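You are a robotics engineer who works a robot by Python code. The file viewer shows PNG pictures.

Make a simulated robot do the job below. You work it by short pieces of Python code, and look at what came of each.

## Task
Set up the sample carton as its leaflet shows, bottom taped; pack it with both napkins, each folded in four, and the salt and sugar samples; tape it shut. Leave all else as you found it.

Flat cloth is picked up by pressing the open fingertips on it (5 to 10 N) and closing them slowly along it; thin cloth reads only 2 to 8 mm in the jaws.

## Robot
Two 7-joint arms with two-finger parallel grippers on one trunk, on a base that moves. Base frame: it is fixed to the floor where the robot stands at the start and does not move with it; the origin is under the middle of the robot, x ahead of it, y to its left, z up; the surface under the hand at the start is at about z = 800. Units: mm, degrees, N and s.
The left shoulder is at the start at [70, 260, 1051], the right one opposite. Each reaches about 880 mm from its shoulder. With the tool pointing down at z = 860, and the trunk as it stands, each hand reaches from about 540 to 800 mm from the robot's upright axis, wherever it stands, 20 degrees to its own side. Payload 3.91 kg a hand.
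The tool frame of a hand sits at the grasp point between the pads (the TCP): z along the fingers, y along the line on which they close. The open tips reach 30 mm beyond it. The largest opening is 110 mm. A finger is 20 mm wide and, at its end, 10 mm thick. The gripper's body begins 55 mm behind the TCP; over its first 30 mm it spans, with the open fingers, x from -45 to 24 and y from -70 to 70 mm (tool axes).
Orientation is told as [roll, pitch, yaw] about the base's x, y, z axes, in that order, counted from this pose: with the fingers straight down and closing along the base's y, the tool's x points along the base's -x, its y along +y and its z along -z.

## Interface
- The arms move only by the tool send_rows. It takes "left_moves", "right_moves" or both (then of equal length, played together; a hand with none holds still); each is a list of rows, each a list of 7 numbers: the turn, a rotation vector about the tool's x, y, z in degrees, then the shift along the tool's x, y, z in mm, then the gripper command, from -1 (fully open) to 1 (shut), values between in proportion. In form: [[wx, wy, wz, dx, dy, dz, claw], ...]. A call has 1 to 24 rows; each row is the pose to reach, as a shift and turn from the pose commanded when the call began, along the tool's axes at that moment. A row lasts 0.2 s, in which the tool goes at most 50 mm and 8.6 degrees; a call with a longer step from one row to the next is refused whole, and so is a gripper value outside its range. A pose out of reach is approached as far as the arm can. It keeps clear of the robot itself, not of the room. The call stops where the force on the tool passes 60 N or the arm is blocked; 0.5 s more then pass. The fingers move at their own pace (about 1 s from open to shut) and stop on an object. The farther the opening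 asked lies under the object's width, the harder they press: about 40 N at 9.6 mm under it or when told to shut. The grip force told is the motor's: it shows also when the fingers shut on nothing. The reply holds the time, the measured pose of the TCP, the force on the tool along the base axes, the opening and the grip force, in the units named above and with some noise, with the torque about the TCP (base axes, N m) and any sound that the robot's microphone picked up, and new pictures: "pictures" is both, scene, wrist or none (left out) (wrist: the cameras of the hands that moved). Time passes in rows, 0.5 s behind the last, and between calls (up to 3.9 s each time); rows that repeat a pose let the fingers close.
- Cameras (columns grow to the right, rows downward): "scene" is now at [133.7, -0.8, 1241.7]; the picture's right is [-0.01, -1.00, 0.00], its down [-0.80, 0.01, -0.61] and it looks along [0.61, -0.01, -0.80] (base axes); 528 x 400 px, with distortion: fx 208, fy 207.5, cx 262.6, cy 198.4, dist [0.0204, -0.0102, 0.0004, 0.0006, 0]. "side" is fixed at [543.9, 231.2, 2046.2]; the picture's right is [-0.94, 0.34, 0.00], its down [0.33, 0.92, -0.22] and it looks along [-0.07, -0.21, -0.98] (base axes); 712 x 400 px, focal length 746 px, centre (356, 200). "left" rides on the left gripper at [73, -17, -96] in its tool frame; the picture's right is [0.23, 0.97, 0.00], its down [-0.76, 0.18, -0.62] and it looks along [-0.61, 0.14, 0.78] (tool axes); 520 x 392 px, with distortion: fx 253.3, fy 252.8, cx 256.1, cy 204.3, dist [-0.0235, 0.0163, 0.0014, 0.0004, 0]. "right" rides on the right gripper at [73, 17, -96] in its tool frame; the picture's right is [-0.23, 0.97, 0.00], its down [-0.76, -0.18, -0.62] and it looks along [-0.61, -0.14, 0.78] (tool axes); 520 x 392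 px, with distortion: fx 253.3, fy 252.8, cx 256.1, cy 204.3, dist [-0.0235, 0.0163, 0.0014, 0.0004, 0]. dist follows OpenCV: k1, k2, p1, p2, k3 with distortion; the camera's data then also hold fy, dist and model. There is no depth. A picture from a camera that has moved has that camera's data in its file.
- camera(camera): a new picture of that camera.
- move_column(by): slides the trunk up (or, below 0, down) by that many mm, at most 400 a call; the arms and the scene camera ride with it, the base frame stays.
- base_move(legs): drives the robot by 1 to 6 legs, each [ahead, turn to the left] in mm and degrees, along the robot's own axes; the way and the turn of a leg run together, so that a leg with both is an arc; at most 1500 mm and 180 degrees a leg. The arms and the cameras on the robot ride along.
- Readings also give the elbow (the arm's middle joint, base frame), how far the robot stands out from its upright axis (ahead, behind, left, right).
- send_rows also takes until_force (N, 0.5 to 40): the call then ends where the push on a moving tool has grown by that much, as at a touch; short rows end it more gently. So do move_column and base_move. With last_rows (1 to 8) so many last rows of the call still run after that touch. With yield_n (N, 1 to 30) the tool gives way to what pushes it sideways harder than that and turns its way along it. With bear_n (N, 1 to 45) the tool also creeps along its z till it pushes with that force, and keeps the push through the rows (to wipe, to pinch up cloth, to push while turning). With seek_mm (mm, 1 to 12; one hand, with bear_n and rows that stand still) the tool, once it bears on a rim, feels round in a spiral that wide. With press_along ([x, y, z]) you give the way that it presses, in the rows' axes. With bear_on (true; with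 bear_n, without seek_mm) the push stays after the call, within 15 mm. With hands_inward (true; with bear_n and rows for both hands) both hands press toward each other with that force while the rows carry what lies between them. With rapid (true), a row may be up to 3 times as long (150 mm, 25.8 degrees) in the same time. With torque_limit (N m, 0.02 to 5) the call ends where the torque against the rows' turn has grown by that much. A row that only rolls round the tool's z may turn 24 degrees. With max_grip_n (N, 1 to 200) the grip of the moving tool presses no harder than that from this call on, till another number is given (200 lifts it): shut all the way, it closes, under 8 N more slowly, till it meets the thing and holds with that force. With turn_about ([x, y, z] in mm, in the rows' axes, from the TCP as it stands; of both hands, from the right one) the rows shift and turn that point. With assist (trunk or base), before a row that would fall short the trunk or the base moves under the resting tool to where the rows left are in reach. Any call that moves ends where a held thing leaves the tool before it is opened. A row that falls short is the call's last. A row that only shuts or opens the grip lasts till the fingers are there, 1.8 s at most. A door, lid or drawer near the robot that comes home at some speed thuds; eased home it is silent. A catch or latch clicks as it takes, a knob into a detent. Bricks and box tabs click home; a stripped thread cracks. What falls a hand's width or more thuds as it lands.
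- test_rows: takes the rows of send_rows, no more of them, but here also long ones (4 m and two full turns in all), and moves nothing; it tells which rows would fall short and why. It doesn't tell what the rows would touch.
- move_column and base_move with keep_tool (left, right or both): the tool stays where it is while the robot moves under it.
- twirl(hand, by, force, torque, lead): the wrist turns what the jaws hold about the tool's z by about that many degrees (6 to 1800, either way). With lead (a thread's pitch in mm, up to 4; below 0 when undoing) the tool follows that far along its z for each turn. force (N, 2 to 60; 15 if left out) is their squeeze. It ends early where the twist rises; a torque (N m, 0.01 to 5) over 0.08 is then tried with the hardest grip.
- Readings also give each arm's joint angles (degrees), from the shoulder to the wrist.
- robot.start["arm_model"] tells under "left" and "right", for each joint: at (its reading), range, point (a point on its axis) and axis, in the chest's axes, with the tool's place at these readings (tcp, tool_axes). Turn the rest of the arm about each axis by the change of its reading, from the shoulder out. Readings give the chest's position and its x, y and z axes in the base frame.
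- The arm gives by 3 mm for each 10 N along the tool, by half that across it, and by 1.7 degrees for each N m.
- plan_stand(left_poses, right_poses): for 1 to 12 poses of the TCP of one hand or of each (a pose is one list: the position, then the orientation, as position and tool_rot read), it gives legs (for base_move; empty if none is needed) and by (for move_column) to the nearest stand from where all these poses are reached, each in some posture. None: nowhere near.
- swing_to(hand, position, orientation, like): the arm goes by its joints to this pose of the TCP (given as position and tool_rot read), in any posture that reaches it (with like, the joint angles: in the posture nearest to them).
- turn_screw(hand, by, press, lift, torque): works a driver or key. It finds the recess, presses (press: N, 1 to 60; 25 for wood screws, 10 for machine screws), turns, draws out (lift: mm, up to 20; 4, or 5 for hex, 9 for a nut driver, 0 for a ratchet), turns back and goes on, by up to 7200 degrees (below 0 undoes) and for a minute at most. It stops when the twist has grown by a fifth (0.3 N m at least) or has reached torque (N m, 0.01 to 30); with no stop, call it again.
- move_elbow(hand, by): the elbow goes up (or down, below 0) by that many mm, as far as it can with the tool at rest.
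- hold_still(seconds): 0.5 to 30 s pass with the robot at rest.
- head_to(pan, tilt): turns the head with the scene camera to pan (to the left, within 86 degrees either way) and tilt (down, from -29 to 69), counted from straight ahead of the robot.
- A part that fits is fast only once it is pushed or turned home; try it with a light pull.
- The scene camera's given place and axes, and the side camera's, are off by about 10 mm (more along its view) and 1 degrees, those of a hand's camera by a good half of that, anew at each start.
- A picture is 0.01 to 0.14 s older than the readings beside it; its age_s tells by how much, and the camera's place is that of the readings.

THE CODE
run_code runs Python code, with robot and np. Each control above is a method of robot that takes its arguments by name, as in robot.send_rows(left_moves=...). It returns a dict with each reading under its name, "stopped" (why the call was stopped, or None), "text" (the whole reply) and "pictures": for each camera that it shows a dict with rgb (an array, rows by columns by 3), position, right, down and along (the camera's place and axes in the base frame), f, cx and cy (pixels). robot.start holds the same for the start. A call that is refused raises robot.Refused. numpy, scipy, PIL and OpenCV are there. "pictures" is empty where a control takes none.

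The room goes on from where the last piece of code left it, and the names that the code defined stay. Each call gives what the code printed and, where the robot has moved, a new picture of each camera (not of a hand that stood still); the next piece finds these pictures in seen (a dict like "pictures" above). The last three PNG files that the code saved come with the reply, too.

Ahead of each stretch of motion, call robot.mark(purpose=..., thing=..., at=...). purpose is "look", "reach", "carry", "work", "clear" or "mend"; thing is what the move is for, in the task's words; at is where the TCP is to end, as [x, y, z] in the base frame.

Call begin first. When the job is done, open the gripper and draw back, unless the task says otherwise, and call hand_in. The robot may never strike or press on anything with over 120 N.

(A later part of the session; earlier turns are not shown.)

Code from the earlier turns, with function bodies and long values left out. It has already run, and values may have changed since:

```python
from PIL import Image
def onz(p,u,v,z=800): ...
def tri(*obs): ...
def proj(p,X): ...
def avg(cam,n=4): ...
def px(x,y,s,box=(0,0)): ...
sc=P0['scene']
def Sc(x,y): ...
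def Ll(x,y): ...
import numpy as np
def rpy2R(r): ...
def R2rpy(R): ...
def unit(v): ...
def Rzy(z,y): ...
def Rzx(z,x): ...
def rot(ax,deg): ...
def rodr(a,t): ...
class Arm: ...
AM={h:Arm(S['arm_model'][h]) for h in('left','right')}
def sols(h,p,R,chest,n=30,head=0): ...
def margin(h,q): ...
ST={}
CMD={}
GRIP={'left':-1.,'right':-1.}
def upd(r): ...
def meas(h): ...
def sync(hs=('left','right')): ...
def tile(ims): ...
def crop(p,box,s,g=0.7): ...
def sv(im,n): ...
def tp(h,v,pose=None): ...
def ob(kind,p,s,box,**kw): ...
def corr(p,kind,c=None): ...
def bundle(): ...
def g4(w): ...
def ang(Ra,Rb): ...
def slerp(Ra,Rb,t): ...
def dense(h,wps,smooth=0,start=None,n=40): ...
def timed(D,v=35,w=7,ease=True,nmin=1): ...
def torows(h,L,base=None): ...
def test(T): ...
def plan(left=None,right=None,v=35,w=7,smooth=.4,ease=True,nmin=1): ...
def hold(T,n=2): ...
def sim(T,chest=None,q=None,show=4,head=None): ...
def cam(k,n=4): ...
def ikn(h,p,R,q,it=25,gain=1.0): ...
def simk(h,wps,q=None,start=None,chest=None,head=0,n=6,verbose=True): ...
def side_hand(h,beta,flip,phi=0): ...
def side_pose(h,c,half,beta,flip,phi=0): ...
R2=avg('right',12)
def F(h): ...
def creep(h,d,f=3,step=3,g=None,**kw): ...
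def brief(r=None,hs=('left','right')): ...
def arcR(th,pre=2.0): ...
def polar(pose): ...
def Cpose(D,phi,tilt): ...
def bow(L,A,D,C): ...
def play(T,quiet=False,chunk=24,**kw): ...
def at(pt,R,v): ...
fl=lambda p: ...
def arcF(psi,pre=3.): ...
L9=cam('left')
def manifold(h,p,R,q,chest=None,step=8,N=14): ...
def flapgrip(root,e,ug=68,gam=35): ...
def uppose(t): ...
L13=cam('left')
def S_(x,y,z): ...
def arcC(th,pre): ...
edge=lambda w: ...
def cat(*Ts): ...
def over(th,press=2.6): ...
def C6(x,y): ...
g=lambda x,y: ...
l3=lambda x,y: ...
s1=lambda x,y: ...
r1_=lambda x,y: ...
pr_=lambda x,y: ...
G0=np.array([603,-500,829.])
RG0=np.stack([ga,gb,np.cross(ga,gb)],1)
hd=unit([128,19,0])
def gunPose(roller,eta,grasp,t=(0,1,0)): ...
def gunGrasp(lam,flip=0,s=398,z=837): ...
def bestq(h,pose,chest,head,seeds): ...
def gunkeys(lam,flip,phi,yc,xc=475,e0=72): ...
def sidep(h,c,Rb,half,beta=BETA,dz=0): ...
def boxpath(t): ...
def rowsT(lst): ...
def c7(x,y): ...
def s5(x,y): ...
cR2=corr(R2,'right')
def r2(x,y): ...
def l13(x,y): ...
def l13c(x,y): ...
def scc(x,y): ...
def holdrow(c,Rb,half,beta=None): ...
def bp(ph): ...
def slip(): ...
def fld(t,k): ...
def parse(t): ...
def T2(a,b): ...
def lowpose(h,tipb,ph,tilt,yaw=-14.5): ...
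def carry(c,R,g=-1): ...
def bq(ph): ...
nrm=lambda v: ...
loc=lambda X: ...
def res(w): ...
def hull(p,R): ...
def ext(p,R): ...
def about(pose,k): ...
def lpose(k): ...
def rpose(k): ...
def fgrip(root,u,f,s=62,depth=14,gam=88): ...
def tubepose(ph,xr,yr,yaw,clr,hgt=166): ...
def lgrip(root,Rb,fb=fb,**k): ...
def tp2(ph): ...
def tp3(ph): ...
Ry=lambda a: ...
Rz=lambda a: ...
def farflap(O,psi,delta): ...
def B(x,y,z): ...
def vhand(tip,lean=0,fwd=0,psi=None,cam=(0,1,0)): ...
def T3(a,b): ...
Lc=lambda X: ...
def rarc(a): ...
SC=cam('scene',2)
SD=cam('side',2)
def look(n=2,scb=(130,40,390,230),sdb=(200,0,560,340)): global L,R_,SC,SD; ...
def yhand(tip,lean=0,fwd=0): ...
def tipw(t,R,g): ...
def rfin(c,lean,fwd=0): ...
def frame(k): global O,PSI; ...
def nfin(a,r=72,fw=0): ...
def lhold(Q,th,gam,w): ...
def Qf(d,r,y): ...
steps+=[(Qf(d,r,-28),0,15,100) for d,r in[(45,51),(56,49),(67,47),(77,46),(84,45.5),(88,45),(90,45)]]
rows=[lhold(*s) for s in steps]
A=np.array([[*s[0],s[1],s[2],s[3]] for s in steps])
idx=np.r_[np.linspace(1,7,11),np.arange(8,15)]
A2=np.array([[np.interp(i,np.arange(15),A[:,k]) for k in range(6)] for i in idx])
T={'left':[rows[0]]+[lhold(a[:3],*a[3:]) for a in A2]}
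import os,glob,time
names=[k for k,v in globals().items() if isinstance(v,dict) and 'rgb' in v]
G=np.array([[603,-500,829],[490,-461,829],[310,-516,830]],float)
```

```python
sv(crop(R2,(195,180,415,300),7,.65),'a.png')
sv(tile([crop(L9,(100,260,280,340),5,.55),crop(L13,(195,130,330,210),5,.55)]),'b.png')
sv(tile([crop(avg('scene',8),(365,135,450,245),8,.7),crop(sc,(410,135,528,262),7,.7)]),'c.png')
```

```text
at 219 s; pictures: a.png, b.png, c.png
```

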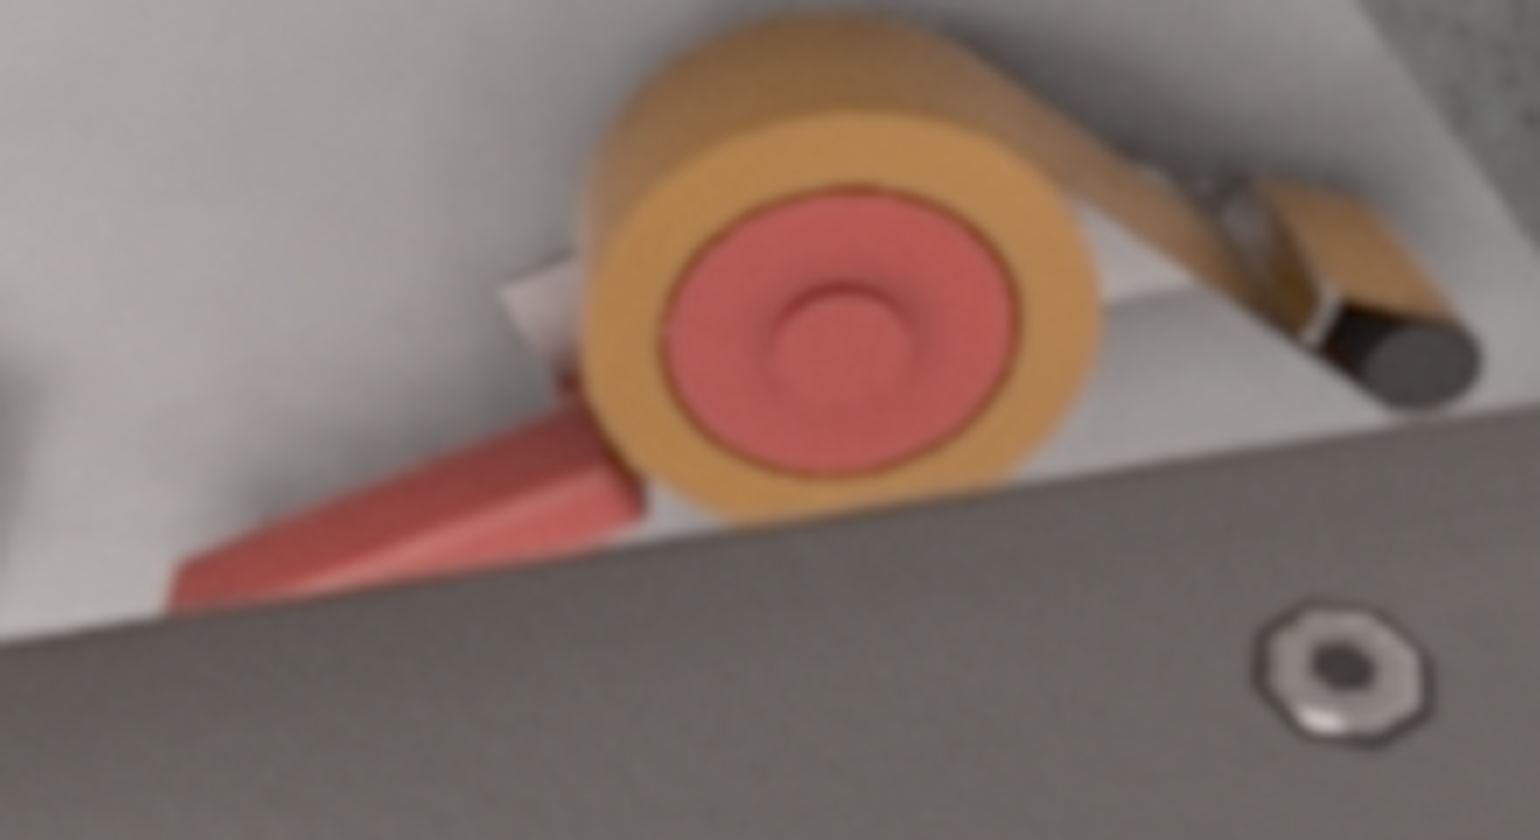

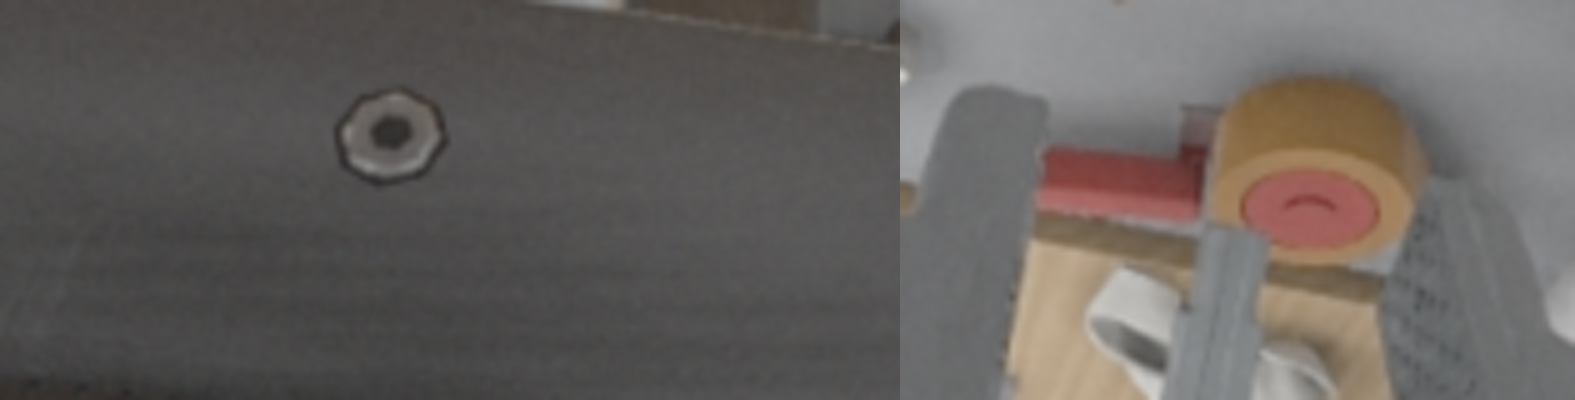

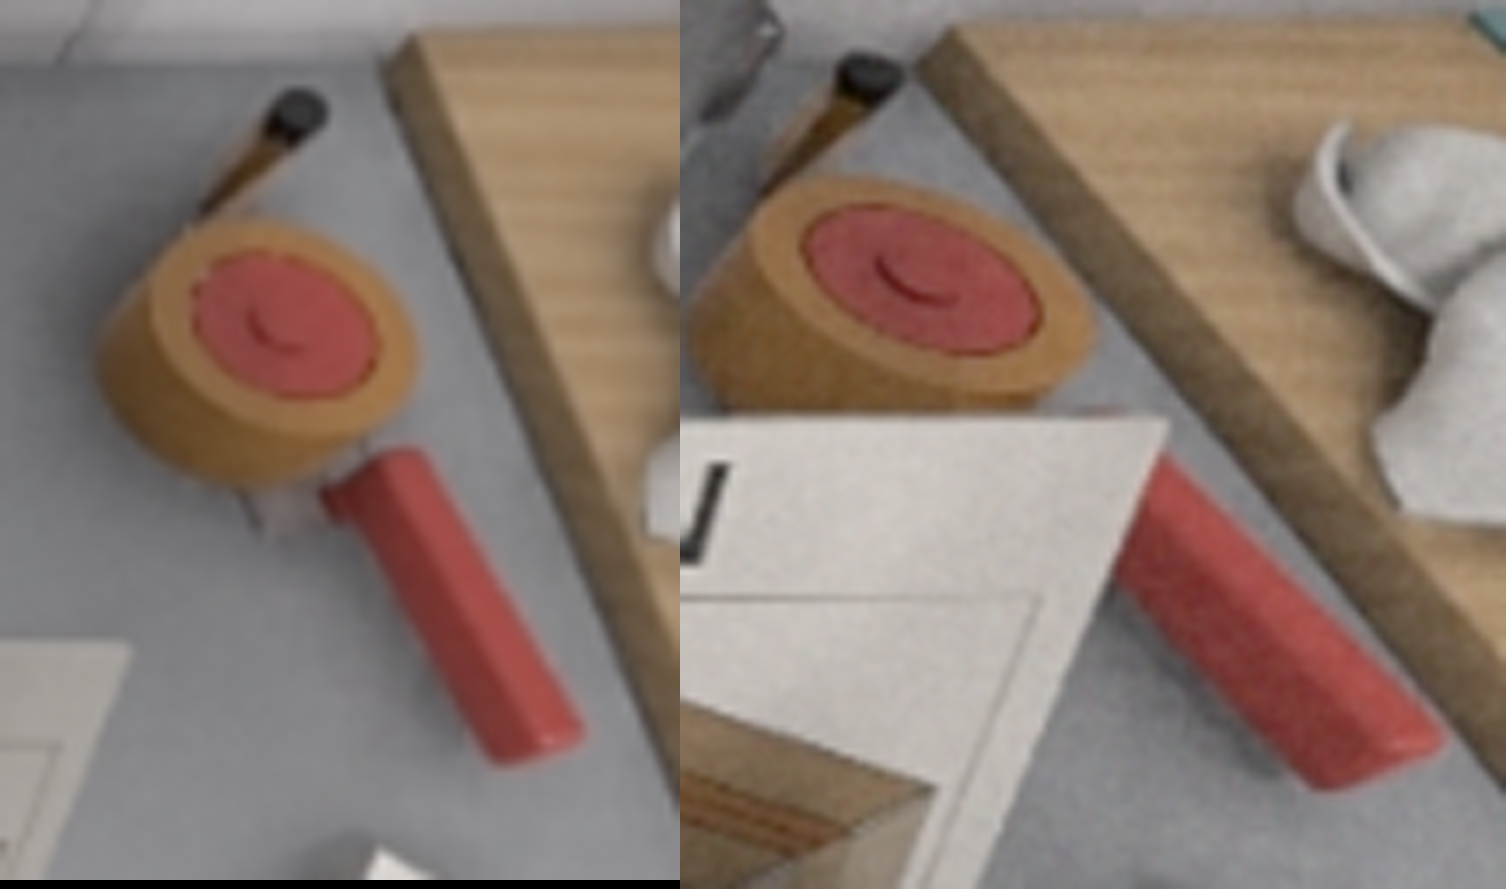

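```python
from PIL import ImageDraw
def overlay(p,box,s,segs,g=.7):
    im=Image.fromarray(crop(p,box,s,g)); d=ImageDraw.Draw(im)
    for pts,col in segs:
        uv=(proj(p,np.array(pts))-box[:2]+.5)*s-.5
        if len(uv)==1: d.ellipse([*(uv[0]-3),*(uv[0]+3)],outline=col)
        else: d.line([tuple(x) for x in uv],fill=col,width=1)
    return np.array(im)
def tbox(h,x0,x1,y0,y1,z0,z1,col):
    c=lambda x,y,z:tp(h,[x,y,z]); S=[]
    for z in(z0,z1): S.append(([c(x0,y0,z),c(x1,y0,z),c(x1,y1,z),c(x0,y1,z),c(x0,y0,z)],col))
    for x in(x0,x1):
        for y in(y0,y1): S.append(([c(x,y,z0),c(x,y,z1)],col))
    return S
segs=tbox('left',-45,-22,-18,18,-58,-100,'yellow')+tbox('left',-22,24,-62,62,-55,-115,'cyan')
sv(tile([overlay(SC,(140,90,240,180),8,segs),overlay(SD,(320,290,440,400),7,segs)]),'a.png')
seeds=[np.array(s,float) for s in([100,30,-100,110,-40,20,0],[60,50,-100,110,10,0,0],[40,30,-60,110,0,20,60],[120,30,-120,110,-50,30,-60],[70,40,-90,100,0,-30,90],[80,20,-70,100,-40,40,-90],[30,20,-20,100,0,0,0],[60,60,-60,120,-30,-30,-60])]
tdir=Rz(-10.5)@np.array([0,-1,0.]); cS=np.array([467,0,0.])
def keys(lam,zt,e0=72,e1=110,e2=76):
    gr=gunGrasp(lam,0); return [gr,gunPose(cS-128*tdir+[0,0,zt+12],e0,gr,tdir),gunPose(cS-100*tdir+[0,0,zt+12],e1,gr,tdir),gunPose(cS+128*tdir+[0,0,zt+12],e1,gr,tdir),gunPose(cS+145*tdir+[0,0,zt-35],e2,gr,tdir),gunPose(cS+165*tdir+[0,0,zt-45],e1,gr,tdir)]
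for zt in(1001,):
  for ch in(1280,1340,1400):
    for lam in(35,45):
        print(zt,ch,lam,[int(bestq('right',k,np.array([0,0,ch]),0,seeds)[0]) for k in keys(lam,zt)])
```

```text
1001 1280 35 [33, 36, 11, 6, 10, 5]
1001 1280 45 [34, 36, 11, 15, 21, 17]
1001 1340 35 [42, 34, 10, 9, 12, 9]
1001 1340 45 [44, 35, 9, 19, 21, 19]
1001 1400 35 [53, 32, 9, 11, 13, 10]
1001 1400 45 [56, 33, 7, 22, 22, 20]
at 219 s; pictures: a.png
```

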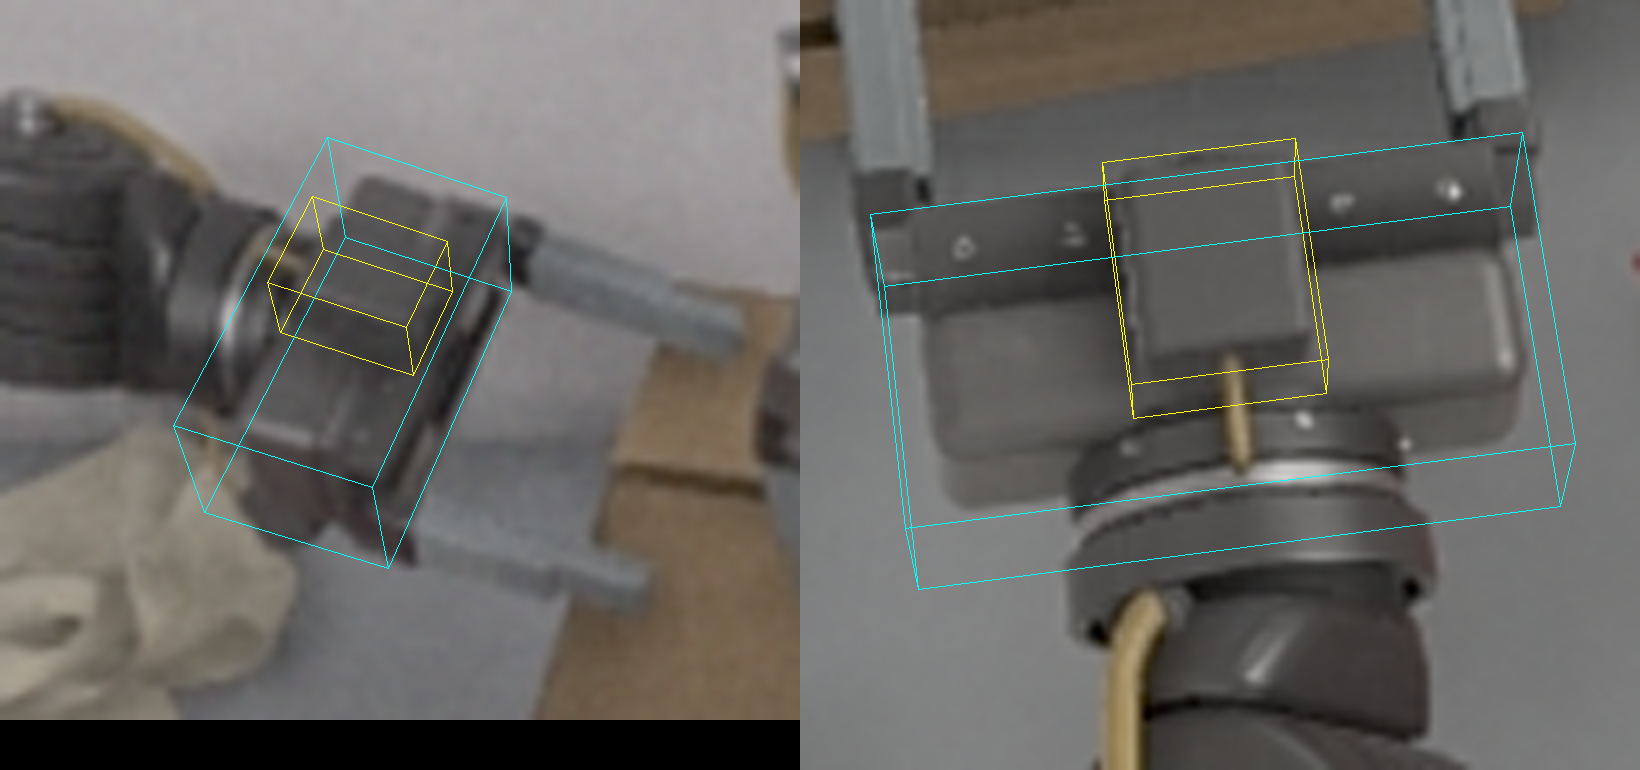

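```python
HULL=np.array([[x,y,z] for x,ys,zs in[(10,(-65,65),(30,-55)),(-10,(-65,65),(30,-55)),(24,(-66,66),(-55,-115)),(-22,(-66,66),(-55,-115)),(-45,(-17,17),(-57,-96)),(98,(-35,35),(-80,-115)),(45,(-45,45),(-190,)),(-45,(-45,45),(-190,))] for y in ys for z in zs],float)
gr=gunGrasp(45,0,z=839); pr,Rr=CMD['right']
pre=(gr[0]-70*gr[1][:,2]+[0,0,25],gr[1])
def GP(s,z,e): return gunPose(cS+s*tdir+[0,0,z],e,gr,tdir)
up=(gr[0]+[10,10,170],gr[1]); st0=GP(-125,1060,72)
mid=(np.array([440,-330,1160.]),slerp(gr[1],st0[1],.55))
wps=[(pr+[0,-20,70],Rr),([440,-300,1080],slerp(Rr,gr[1],.5)),pre,gr,up,mid,st0,GP(-128,1013,72),GP(-95,1013,100),GP(0,1013,110),GP(128,1013,110),GP(145,965,76),GP(165,955,110),GP(190,1040,90)]
D=dense('right',[(*w,0) for w in wps],0,None,6)[1:]
q=sim({'right':D},show=0)
qq=np.array(ST['right_joint angles']); ch=np.array(ST['chest position'])
for i,(p,R,g) in enumerate(D):
    qq,e=AM['right'].ik(p-ch,R,qq)
    if i%6==5: pts=AM['right'].fk(qq)[2]+ch; print(i//6,round(e,1),qq.round().astype(int).tolist(),'tcp',p.round(),'el',pts[3].round(),'j5',pts[4].round(),'j6',pts[5].round())
print(robot.test_rows(right_moves=torows('right',[(np.array(w[0],float),w[1],0) for w in wps]))['text'])
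```

```text
right worst 9.5
0 0.2 [115, 4, -105, 111, -69, 19, 29] tcp [ 430.  -23. 1101.] el [ 416. -255. 1432.] j5 [ 406.  -31. 1364.] j6 [ 430.  -23. 1291.]
1 0.2 [119, 49, -118, 141, -70, -15, 1] tcp [ 440. -300. 1080.] el [ 312. -526. 1398.] j5 [ 357. -306. 1332.] j6 [ 367. -304. 1255.]
2 0.0 [97, 104, -144, 124, -1, -19, -107] tcp [ 349. -510.  913.] el [  -2. -631. 1245.] j5 [ 163. -562. 1094.] j6 [ 216. -530. 1048.]
3 0.0 [75, 80, -144, 110, 26, -21, -99] tcp [ 398. -503.  839.] el [ 144. -629. 1233.] j5 [ 215. -557. 1021.] j6 [ 265. -522.  973.]
4 0.0 [98, 102, -118, 130, -29, -23, -87] tcp [ 408. -493. 1009.] el [  22. -636. 1258.] j5 [ 231. -549. 1195.] j6 [ 275. -512. 1143.]
5 0.0 [112, 64, -95, 114, -77, 34, -41] tcp [ 440. -330. 1160.] el [ 247. -588. 1348.] j5 [ 414. -430. 1396.] j6 [ 448. -420. 1327.]
6 0.1 [100, 18, -86, 81, -62, 62, -13] tcp [ 477.   -2. 1222.] el [ 433. -348. 1343.] j5 [ 563. -157. 1379.] j6 [ 591. -120. 1317.]
7 0.1 [96, 18, -89, 81, -60, 59, -16] tcp [ 477.    1. 1175.] el [ 437. -346. 1316.] j5 [ 568. -153. 1334.] j6 [ 592. -118. 1270.]
8 0.1 [116, -10, -120, 56, -66, 88, -14] tcp [ 488.   58. 1215.] el [ 408. -170. 1425.] j5 [ 562.    4. 1402.] j6 [ 613.   -6. 1343.]
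9 0.0 [121, -8, -130, 64, -66, 92, -14] tcp [ 477.   -1. 1218.] el [ 396. -186. 1456.] j5 [ 554.  -20. 1404.] j6 [ 606.  -42. 1351.]
10 0.0 [125, 10, -129, 83, -72, 83, -21] tcp [ 454. -126. 1218.] el [ 389. -303. 1479.] j5 [ 543. -140. 1412.] j6 [ 583. -168. 1351.]
11 0.0 [113, 44, -123, 96, -61, 72, -39] tcp [ 430. -256. 1136.] el [ 344. -504. 1375.] j5 [ 522. -367. 1310.] j6 [ 546. -368. 1237.]
12 0.1 [118, 18, -125, 88, -74, 72, -21] tcp [ 447. -163. 1160.] el [ 403. -350. 1435.] j5 [ 548. -181. 1361.] j6 [ 576. -204. 1293.]
13 0.0 [130, 32, -135, 93, -73, 83, -42] tcp [ 430. -256. 1233.] el [ 336. -443. 1476.] j5 [ 521. -312. 1418.] j6 [ 550. -342. 1352.]
every row is in reach
at 219 s; pictures: scene, side
```

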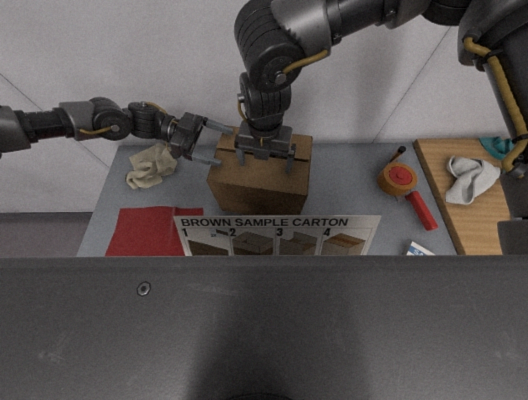

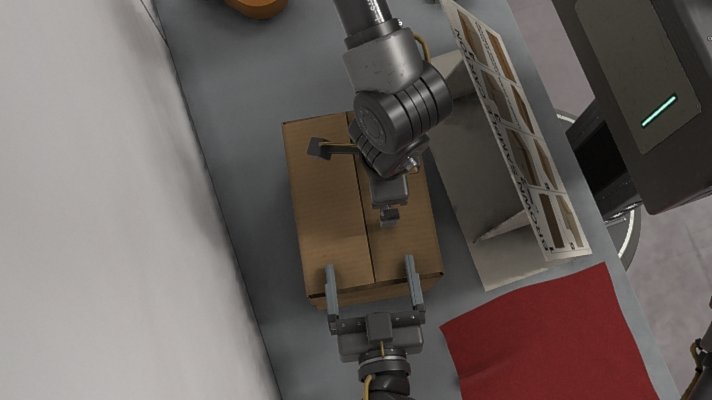

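```python
pl,Rl=CMD['left']; gl=GRIP['left']
Lrows=[(pl+[0,0,-d],Rl,gl) for d in(2.5,5.5,8.5,10)]
r=None
robot.mark(purpose='work',thing='long flaps of the sample carton',at=fl(Lrows[-1][0]))
r=play({'left':Lrows}); print('Q',Lc(tp('left',[10,50,30])),Lc(tp('left',[10,-50,30])))
if 14<F('left')[2]<32:
    sync(('right',)); pr,Rr=CMD['right']
    pre=(gr[0]+[-12,-2,95],gr[1])
    wps=[(pr+[5,-25,65],Rr,-1),([500,-290,1075],slerp(Rr,gr[1],.35),g4(90)),([450,-470,1000],slerp(Rr,gr[1],.85),g4(65)),(*pre,g4(56))]
    T=plan(right=wps,v=42,w=7.5); sim(T,show=5)
    robot.mark(purpose='reach',thing='tape gun',at=fl(pre[0]))
    r=play(T); brief(None,('left',))
R_=cam('right',4); SC=cam('scene',3); SD=cam('side',3); L=cam('left',2)
sv(crop(R_,(0,0,520,392),2.5),'r.png'); sv(crop(SD,(260,80,480,340),5),'sd.png')
```

```text
NOTE ['stops so far: 1, the hardest at 67 N']
stopped: None | clock 220.1
L [495.0, 126.9, 1015.2] [1.2, -76.8, -103.8] F [1.7, 0.5, 18.2] M [-0.39, 0.28, -0.17] w 100.0 0.1 q [78, 45, -108, 94, -6, 48, 58]
Q [-45.5 -26.4   1.3] [-145.5  -25.3    0.8]
r 0 0.0 [109, 0, -108, 108, -67, 12, 29] el [ 429. -235. 1393.] j5 [ 413.  -16. 1311.] j6 [ 429.  -10. 1236.]
r 5 0.0 [116, 25, -113, 123, -69, 5, 13] el [ 392. -395. 1424.] j5 [ 422. -176. 1347.] j6 [ 441. -175. 1272.]
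r 10 0.1 [114, 61, -122, 129, -62, -20, -25] el [ 265. -577. 1350.] j5 [ 387. -387. 1290.] j6 [ 397. -373. 1214.]
r 15 0.0 [98, 98, -134, 124, -12, -23, -96] el [  37. -638. 1253.] j5 [ 219. -555. 1131.] j6 [ 266. -518. 1082.]
r 16 0.0 [97, 99, -137, 123, -6, -22, -100] el [  29. -637. 1251.] j5 [ 203. -560. 1116.] j6 [ 253. -524. 1068.]
right worst 0.1
NOTE ['stops so far: 1, the hardest at 67 N']
stopped: None | clock 224.6
R [386.8, -503.2, 933.0] [0.1, 45.1, -171.6] F [0.1, -0.2, -0.1] M [0.0, 0.0, 0.01] w 57.8 0.1 q [79, 97, -124, 124, -1, -22, -100]
L [495.1, 125.9, 1015.1] [0.3, -76.4, -103.1] F [1.1, -0.4, 18.2] M [-0.35, 0.24, -0.21] w 100.2 0.2 q [78, 45, -109, 94, -7, 48, 58]
at 225 s; pictures: scene, right, left, side, r.png, sd.png
```

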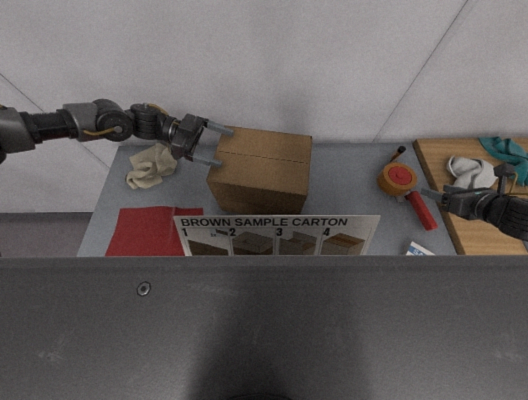

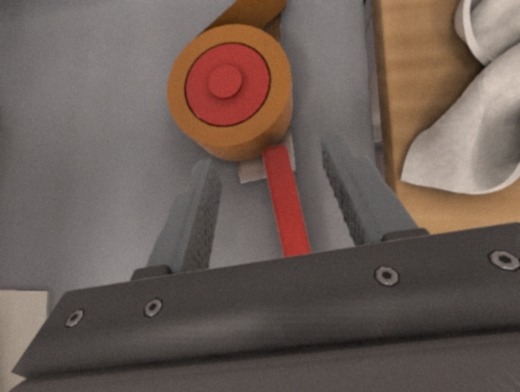

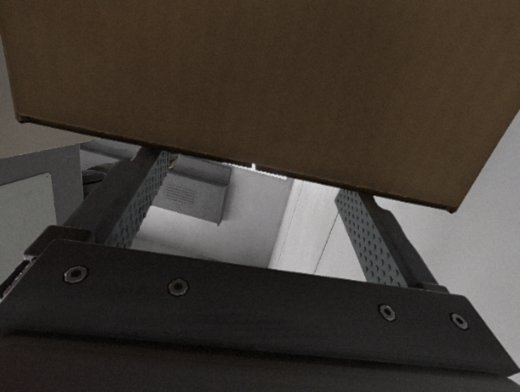

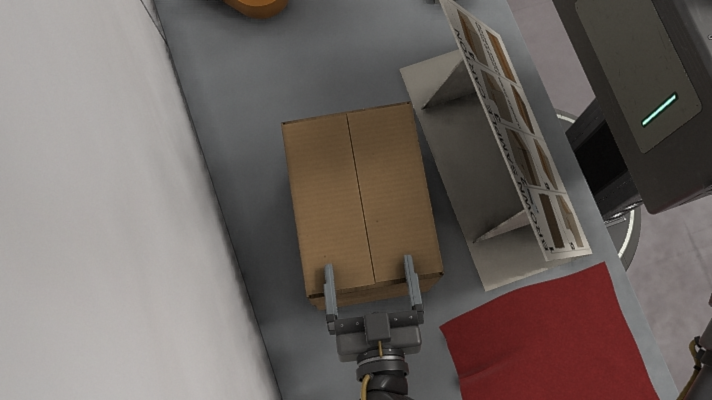

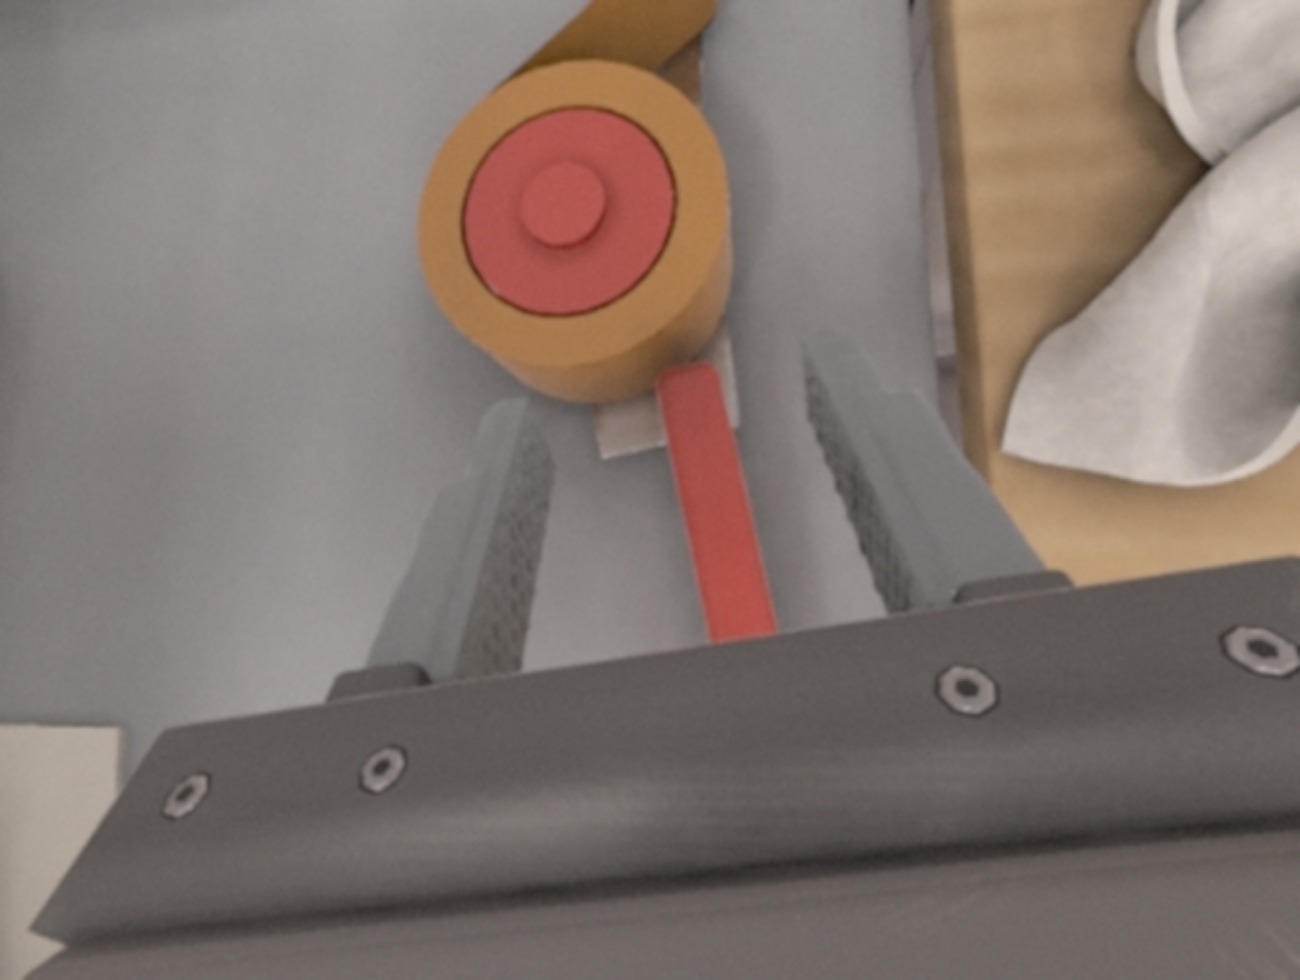

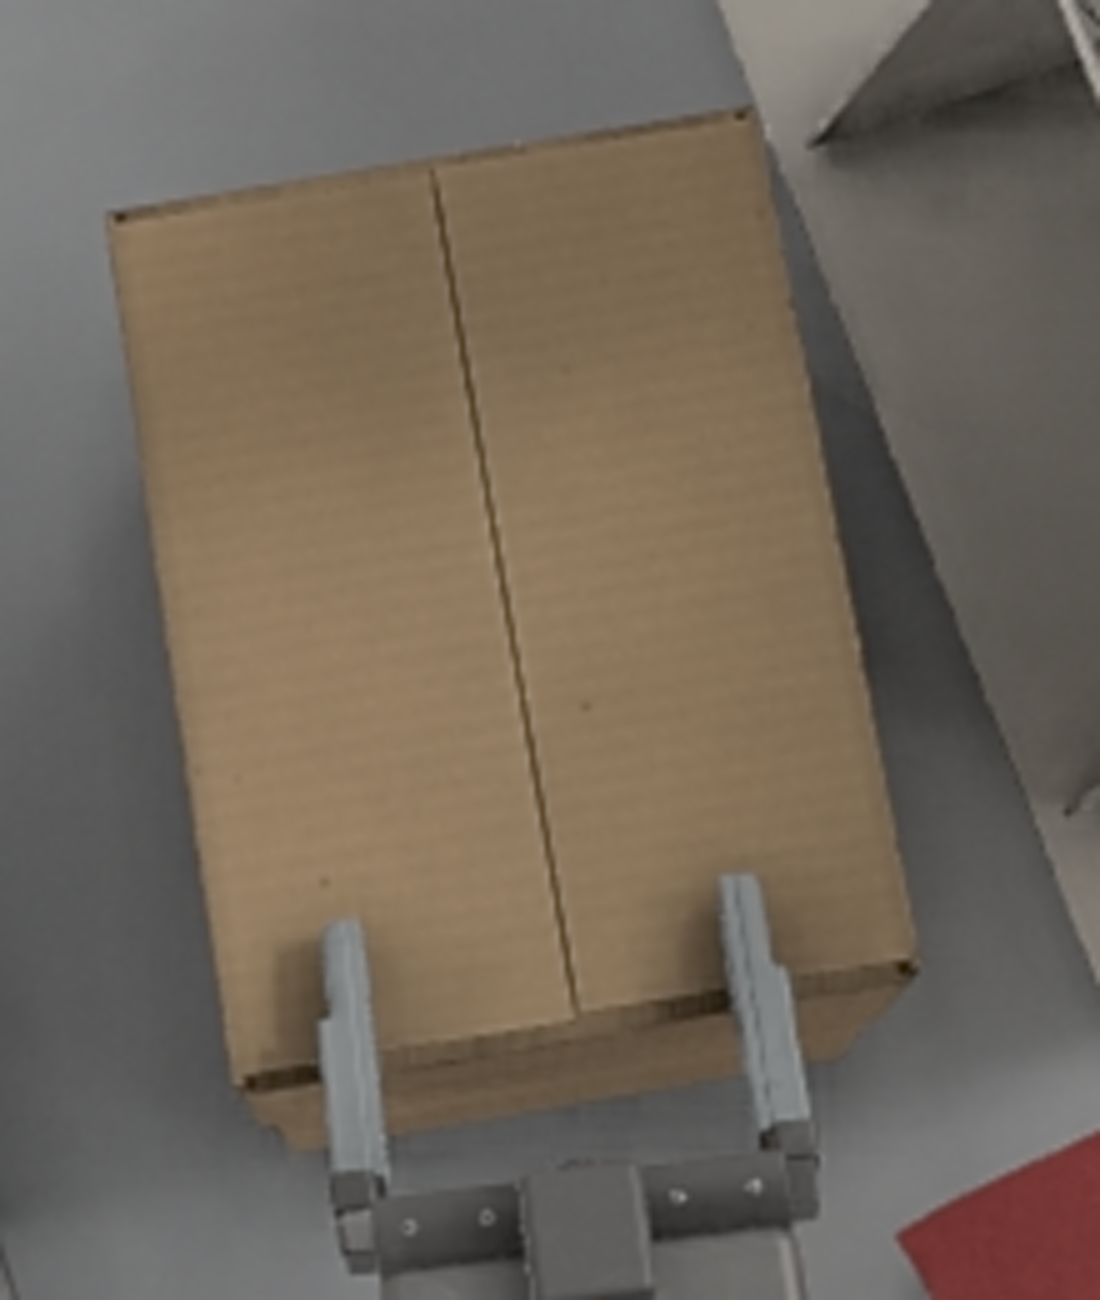

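```python
Rg0=R_; SCg0=SC; SDg0=SD
for n,q in[('seam R',(434,170)),('seam L',(577,1013)),('far R',(106,213)),('near R',(751,107)),('near L',(919,968)),('far L',(236,1088))]:
    X=onz(SD,*px(*q,5,(260,80)),999.5); print(n,X.round(1))
for z in(843,846,849):
    print(z,[onz(R_,*px(*q,2.5),z).round(1).tolist() for q in[(657,376),(716,364),(710,642),(777,632)]])
R2c=corr(R2,'right') if 'corrected' not in R2 else R2
print('hub top',tri((R_,*px(563,204,2.5)),(cR2,*px(845,345,7,(195,180)))))
print('handle front top right/left',tri((R_,*px(657,376,2.5)),(cR2,*px(612,465,7,(195,180)))),tri((R_,*px(716,364,2.5)),(cR2,*px(643,515,7,(195,180)))))
print('roll top z fit')
ell=[(419,225),(470,115),(590,60),(690,100),(729,200),(690,300),(560,367),(470,335)]
for z in(850,853,856):
    X=np.array([onz(R_,*px(*q,2.5),z)[:2] for q in ell]); A=np.c_[2*X,np.ones(len(X))]; s=np.linalg.lstsq(A,(X**2).sum(1),rcond=None)[0]; print(z,s[:2].round(1),np.sqrt(s[2]+s[:2]@s[:2]).round(1))
sv(crop(avg('scene',6),(365,135,460,245),9),'a.png')
```

```text
seam R [ 442.3 -121.2  999.5]
seam L [488.  127.9 999.5]
far R [ 538.  -141.6  999.5]
near R [ 347.1 -107.7  999.5]
near L [393.  148.6 999.5]
far L [585.1 115.3 999.5]
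843 [[435.7, -487.1, 843.0], [438.1, -506.8, 843.0], [347.9, -501.2, 843.0], [350.8, -522.1, 843.0]]
846 [[434.7, -487.5, 846.0], [437.1, -506.9, 846.0], [348.3, -501.4, 846.0], [351.1, -522.0, 846.0]]
849 [[433.8, -487.9, 849.0], [436.1, -507.0, 849.0], [348.6, -501.6, 849.0], [351.4, -521.9, 849.0]]
hub top (array([ 491.6, -459.5,  856.8]), [0.6, 0.6])
handle front top right/left (array([ 434.4, -486.8,  844.1]), [1.0, 1.0]) (array([ 437.1, -505.9,  841.3]), [1.7, 1.7])
roll top z fit
850 [ 494.1 -459.4] 54.4
853 [ 492.2 -460.2] 53.6
856 [ 490.3 -461.1] 52.8
at 225 s; pictures: a.png
```

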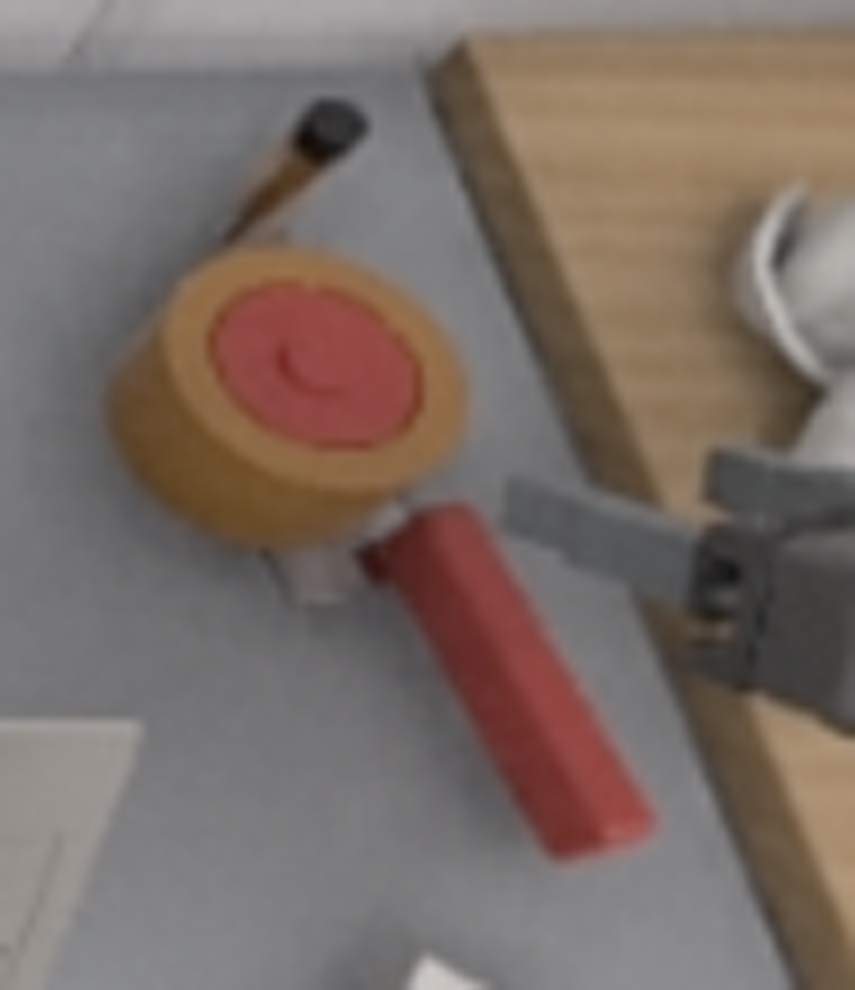

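```python
sync(('right',))
hd=Rz(9.5)@np.array([1,0,0.])
def gunGrasp(lam=45,z=838):
    l=np.radians(lam); zt=hd*np.sin(l)+np.array([0,0,-np.cos(l)]); xt=hd*np.cos(l)+np.array([0,0,np.sin(l)])
    return np.array([399,-503.3,z]),Rzx(zt,xt)
gr=gunGrasp(); F0=F('right').copy()
T=plan(right=[(gr[0]+[-6,-1,25],gr[1],g4(48)),(gr[0],gr[1],g4(42))],v=22)
robot.mark(purpose='reach',thing='tape gun',at=fl(gr[0]))
r=play(T)
if abs(F('right')-F0).max()<4:
    r=play({'right':[(*gr,1)]}); Rg1=cam('right',3); GMEAS=meas('right')
    if 15<ST['right_gripper_width']<24:
        T=plan(right=[(gr[0]+[3,0,20],gr[1],1),(gr[0]+[15,8,110],gr[1],1)],v=22)
        robot.mark(purpose='carry',thing='tape gun',at=fl(T['right'][-1][0]))
        r=play(T)
R_=cam('right',3); SC=cam('scene',3)
sv(tile([crop(Rg1,(0,0,520,392),1.6),crop(R_,(0,0,520,392),1.6)]),'r.png'); sv(crop(SC,(365,105,528,255),7),'a.png')
```

```text
NOTE ['stops so far: 1, the hardest at 67 N']
stopped: None | clock 226.8
R [398.6, -503.4, 837.9] [-0.3, 45.0, -170.6] F [0.2, -0.1, -0.2] M [-0.01, 0.0, 0.0] w 41.4 0.0 q [58, 82, -123, 109, 21, -19, -102]
NOTE ['left_mean force: [2.0, -0.22, 17.77]', 'right_mean force: [0.23, -0.29, 0.08]', 'stops so far: 1, the hardest at 67 N']
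stopped: None | clock 227.6
R [397.5, -503.8, 838.3] [-0.2, 45.1, -170.6] F [0.1, -0.3, 0.9] M [-0.04, 0.26, 0.0] w 21.8 40.0 q [58, 82, -123, 109, 21, -19, -102]
NOTE ['stops so far: 1, the hardest at 67 N']
stopped: None | clock 229.4
R [413.5, -496.6, 948.3] [-0.1, 44.5, -170.4] F [0.4, -0.3, -4.4] M [-0.13, 0.36, 0.01] w 21.8 39.4 q [69, 94, -108, 123, -7, -22, -95]
at 229 s; pictures: scene, right, side, r.png, a.png
```

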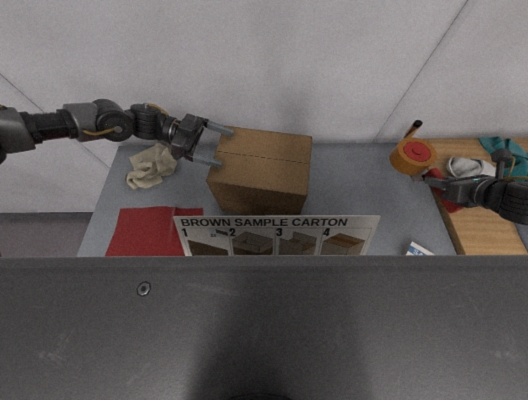

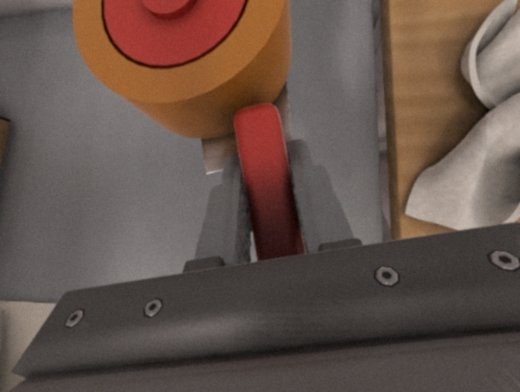

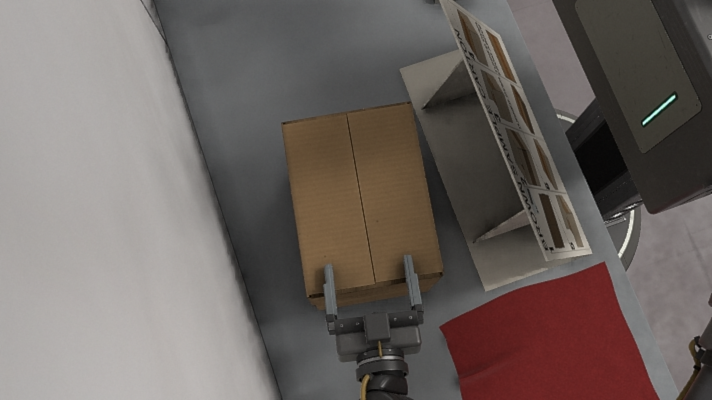

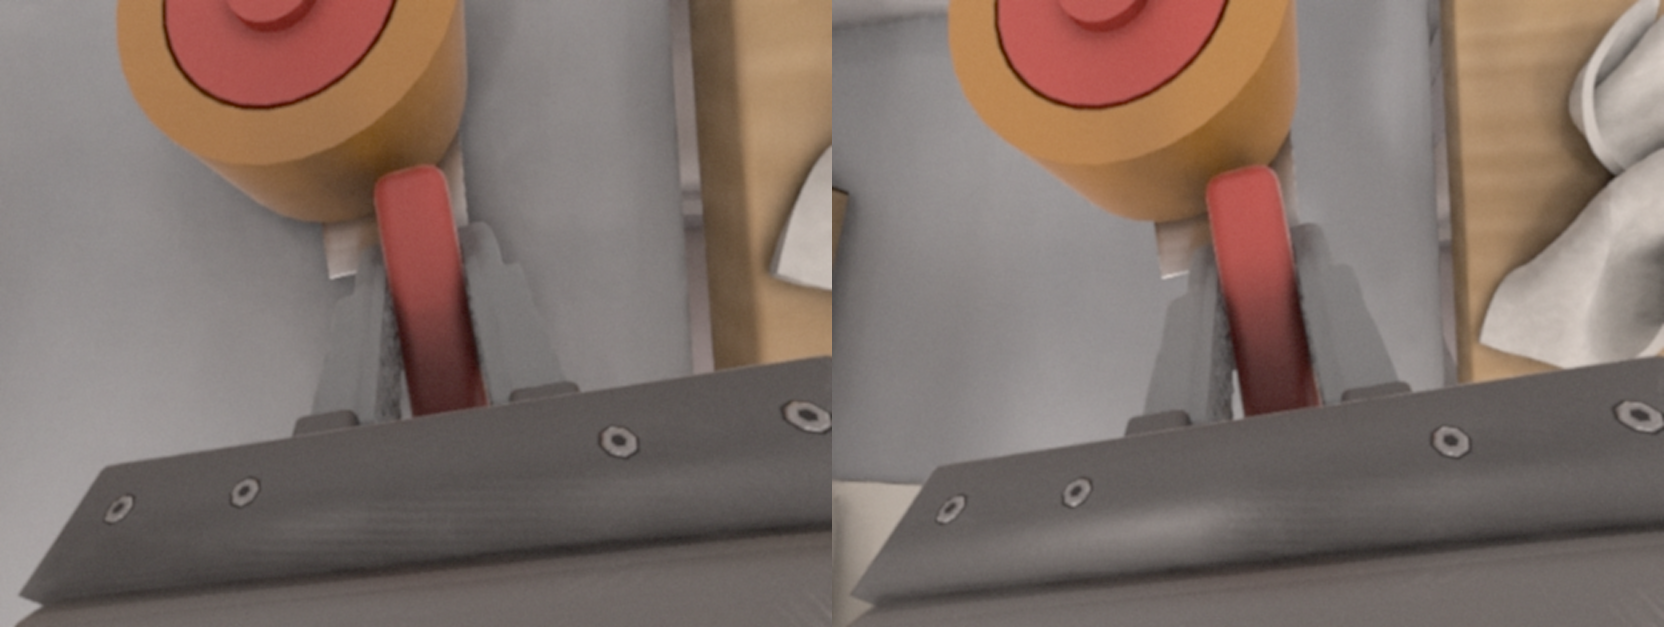

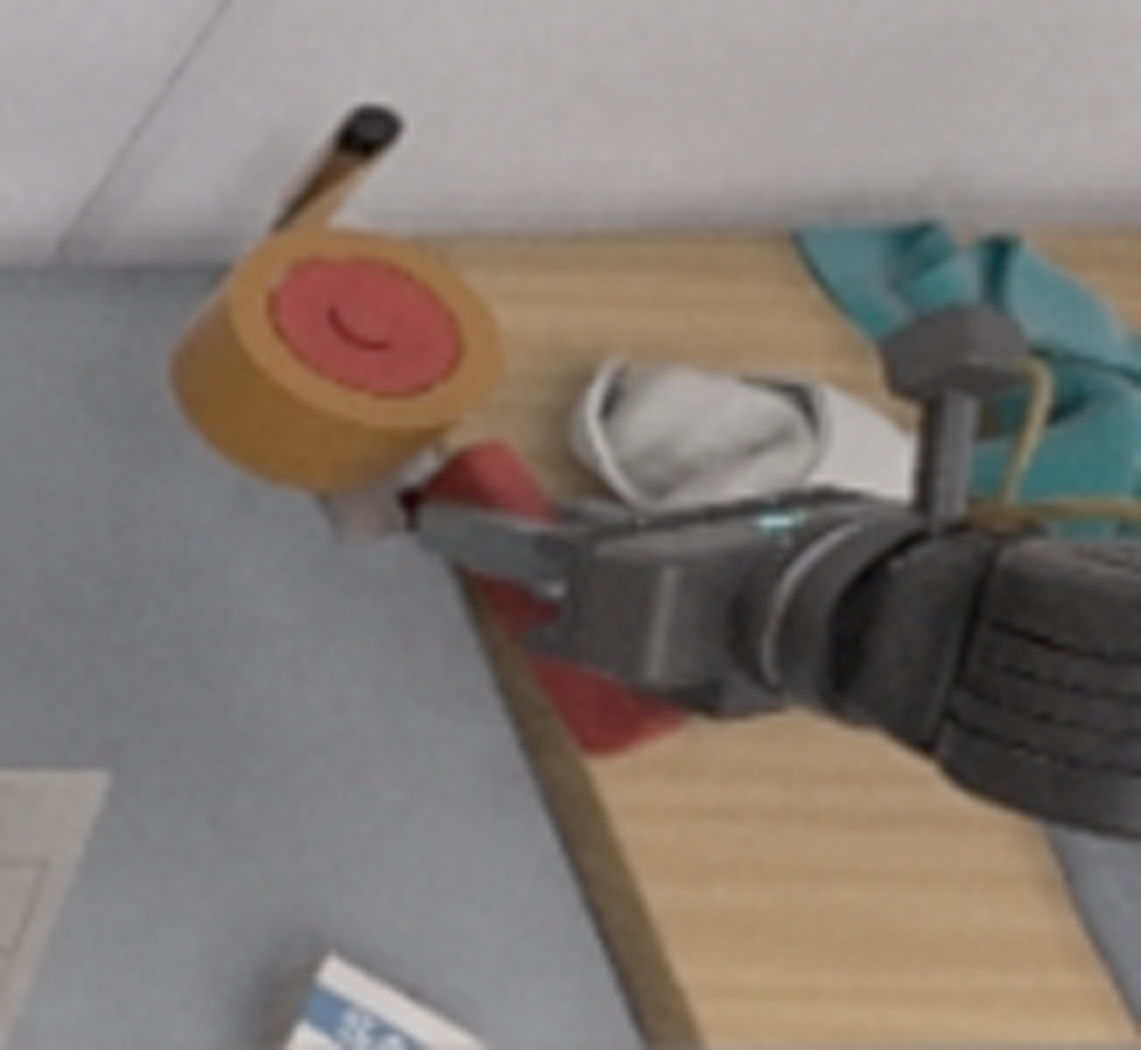

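```python
gr=(GMEAS[0].copy(),GMEAS[1].copy())
ROL=gr[1].T@(G0-gr[0]); print('roller in tool',ROL.round(1))
sL=np.array([488,127.9,0]); sR=np.array([442.3,-121.2,0]); tdir=nrm(sR-sL); cS=(sL+sR)/2; print(tdir.round(3).tolist(),cS,np.linalg.norm(sR-sL))
def GP(s,z,e,lat=0): return gunPose(cS+s*tdir+lat*np.cross([0,0,1],tdir)+[0,0,z],e,gr,tdir)
def viaroller(ws,n=6):
    out=[]; p,R=CMD['right']; a=(p+R@ROL,R)
    for b in ws:
        for t in np.linspace(0,1,n+1)[1:]:
            Rr=slerp(a[1],b[1],t); out.append((a[0]+(b[0]-a[0])*t-Rr@ROL,Rr,1))
        a=b
    return out
sync(('right',)); Rn=CMD['right'][1]; st0=GP(-116,1045,80); Rs=st0[1]
ws=[(np.array([605,-420,985.]),slerp(Rn,Rs,.3)),(np.array([540,-260,1035.]),slerp(Rn,Rs,.75)),(np.array([475,-60,1052.]),Rs),(st0[0]+Rs@ROL,Rs)]
T=plan(right=viaroller(ws,2),v=42,w=7); q=sim(T,show=3); print(len(T['right'])); print(test(T))
```

```text
roller in tool [137.   30.3 150.5]
[-0.18, -0.984, 0.0] [465.1   3.4   0. ] 253.25737896456246
r 0 0.0 [71, 95, -105, 124, -17, -21, -90] el [  63. -641. 1273.] j5 [ 246. -554. 1156.] j6 [ 289. -517. 1103.]
r 3 0.1 [86, 88, -83, 125, -65, 0, -62] el [ 112. -638. 1280.] j5 [ 316. -525. 1293.] j6 [ 347. -505. 1224.]
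r 6 0.1 [115, 72, -100, 114, -81, 26, -51] el [ 202. -612. 1337.] j5 [ 390. -481. 1383.] j6 [ 420. -477. 1311.]
r 9 0.0 [126, 54, -117, 97, -81, 53, -53] el [ 276. -549. 1413.] j5 [ 475. -427. 1426.] j6 [ 502. -440. 1354.]
r 12 0.0 [119, 39, -113, 90, -78, 69, -42] el [ 345. -479. 1422.] j5 [ 527. -332. 1423.] j6 [ 557. -343. 1352.]
r 15 0.1 [108, 28, -97, 85, -73, 70, -25] el [ 401. -411. 1383.] j5 [ 554. -235. 1404.] j6 [ 585. -224. 1334.]
r 18 0.0 [103, 15, -90, 77, -68, 64, -14] el [ 433. -326. 1364.] j5 [ 563. -135. 1396.] j6 [ 592. -108. 1329.]
r 19 0.0 [103, 12, -89, 75, -67, 64, -14] el [ 435. -312. 1363.] j5 [ 564. -119. 1395.] j6 [ 593.  -92. 1328.]
right worst 0.1
20
TEST 20 rows: every row is in reach
{'stopped': None, 'text': 'every row is in reach', 'every row is in reach': '', 'pictures': {}}
at 229 s; pictures: scene, side
```

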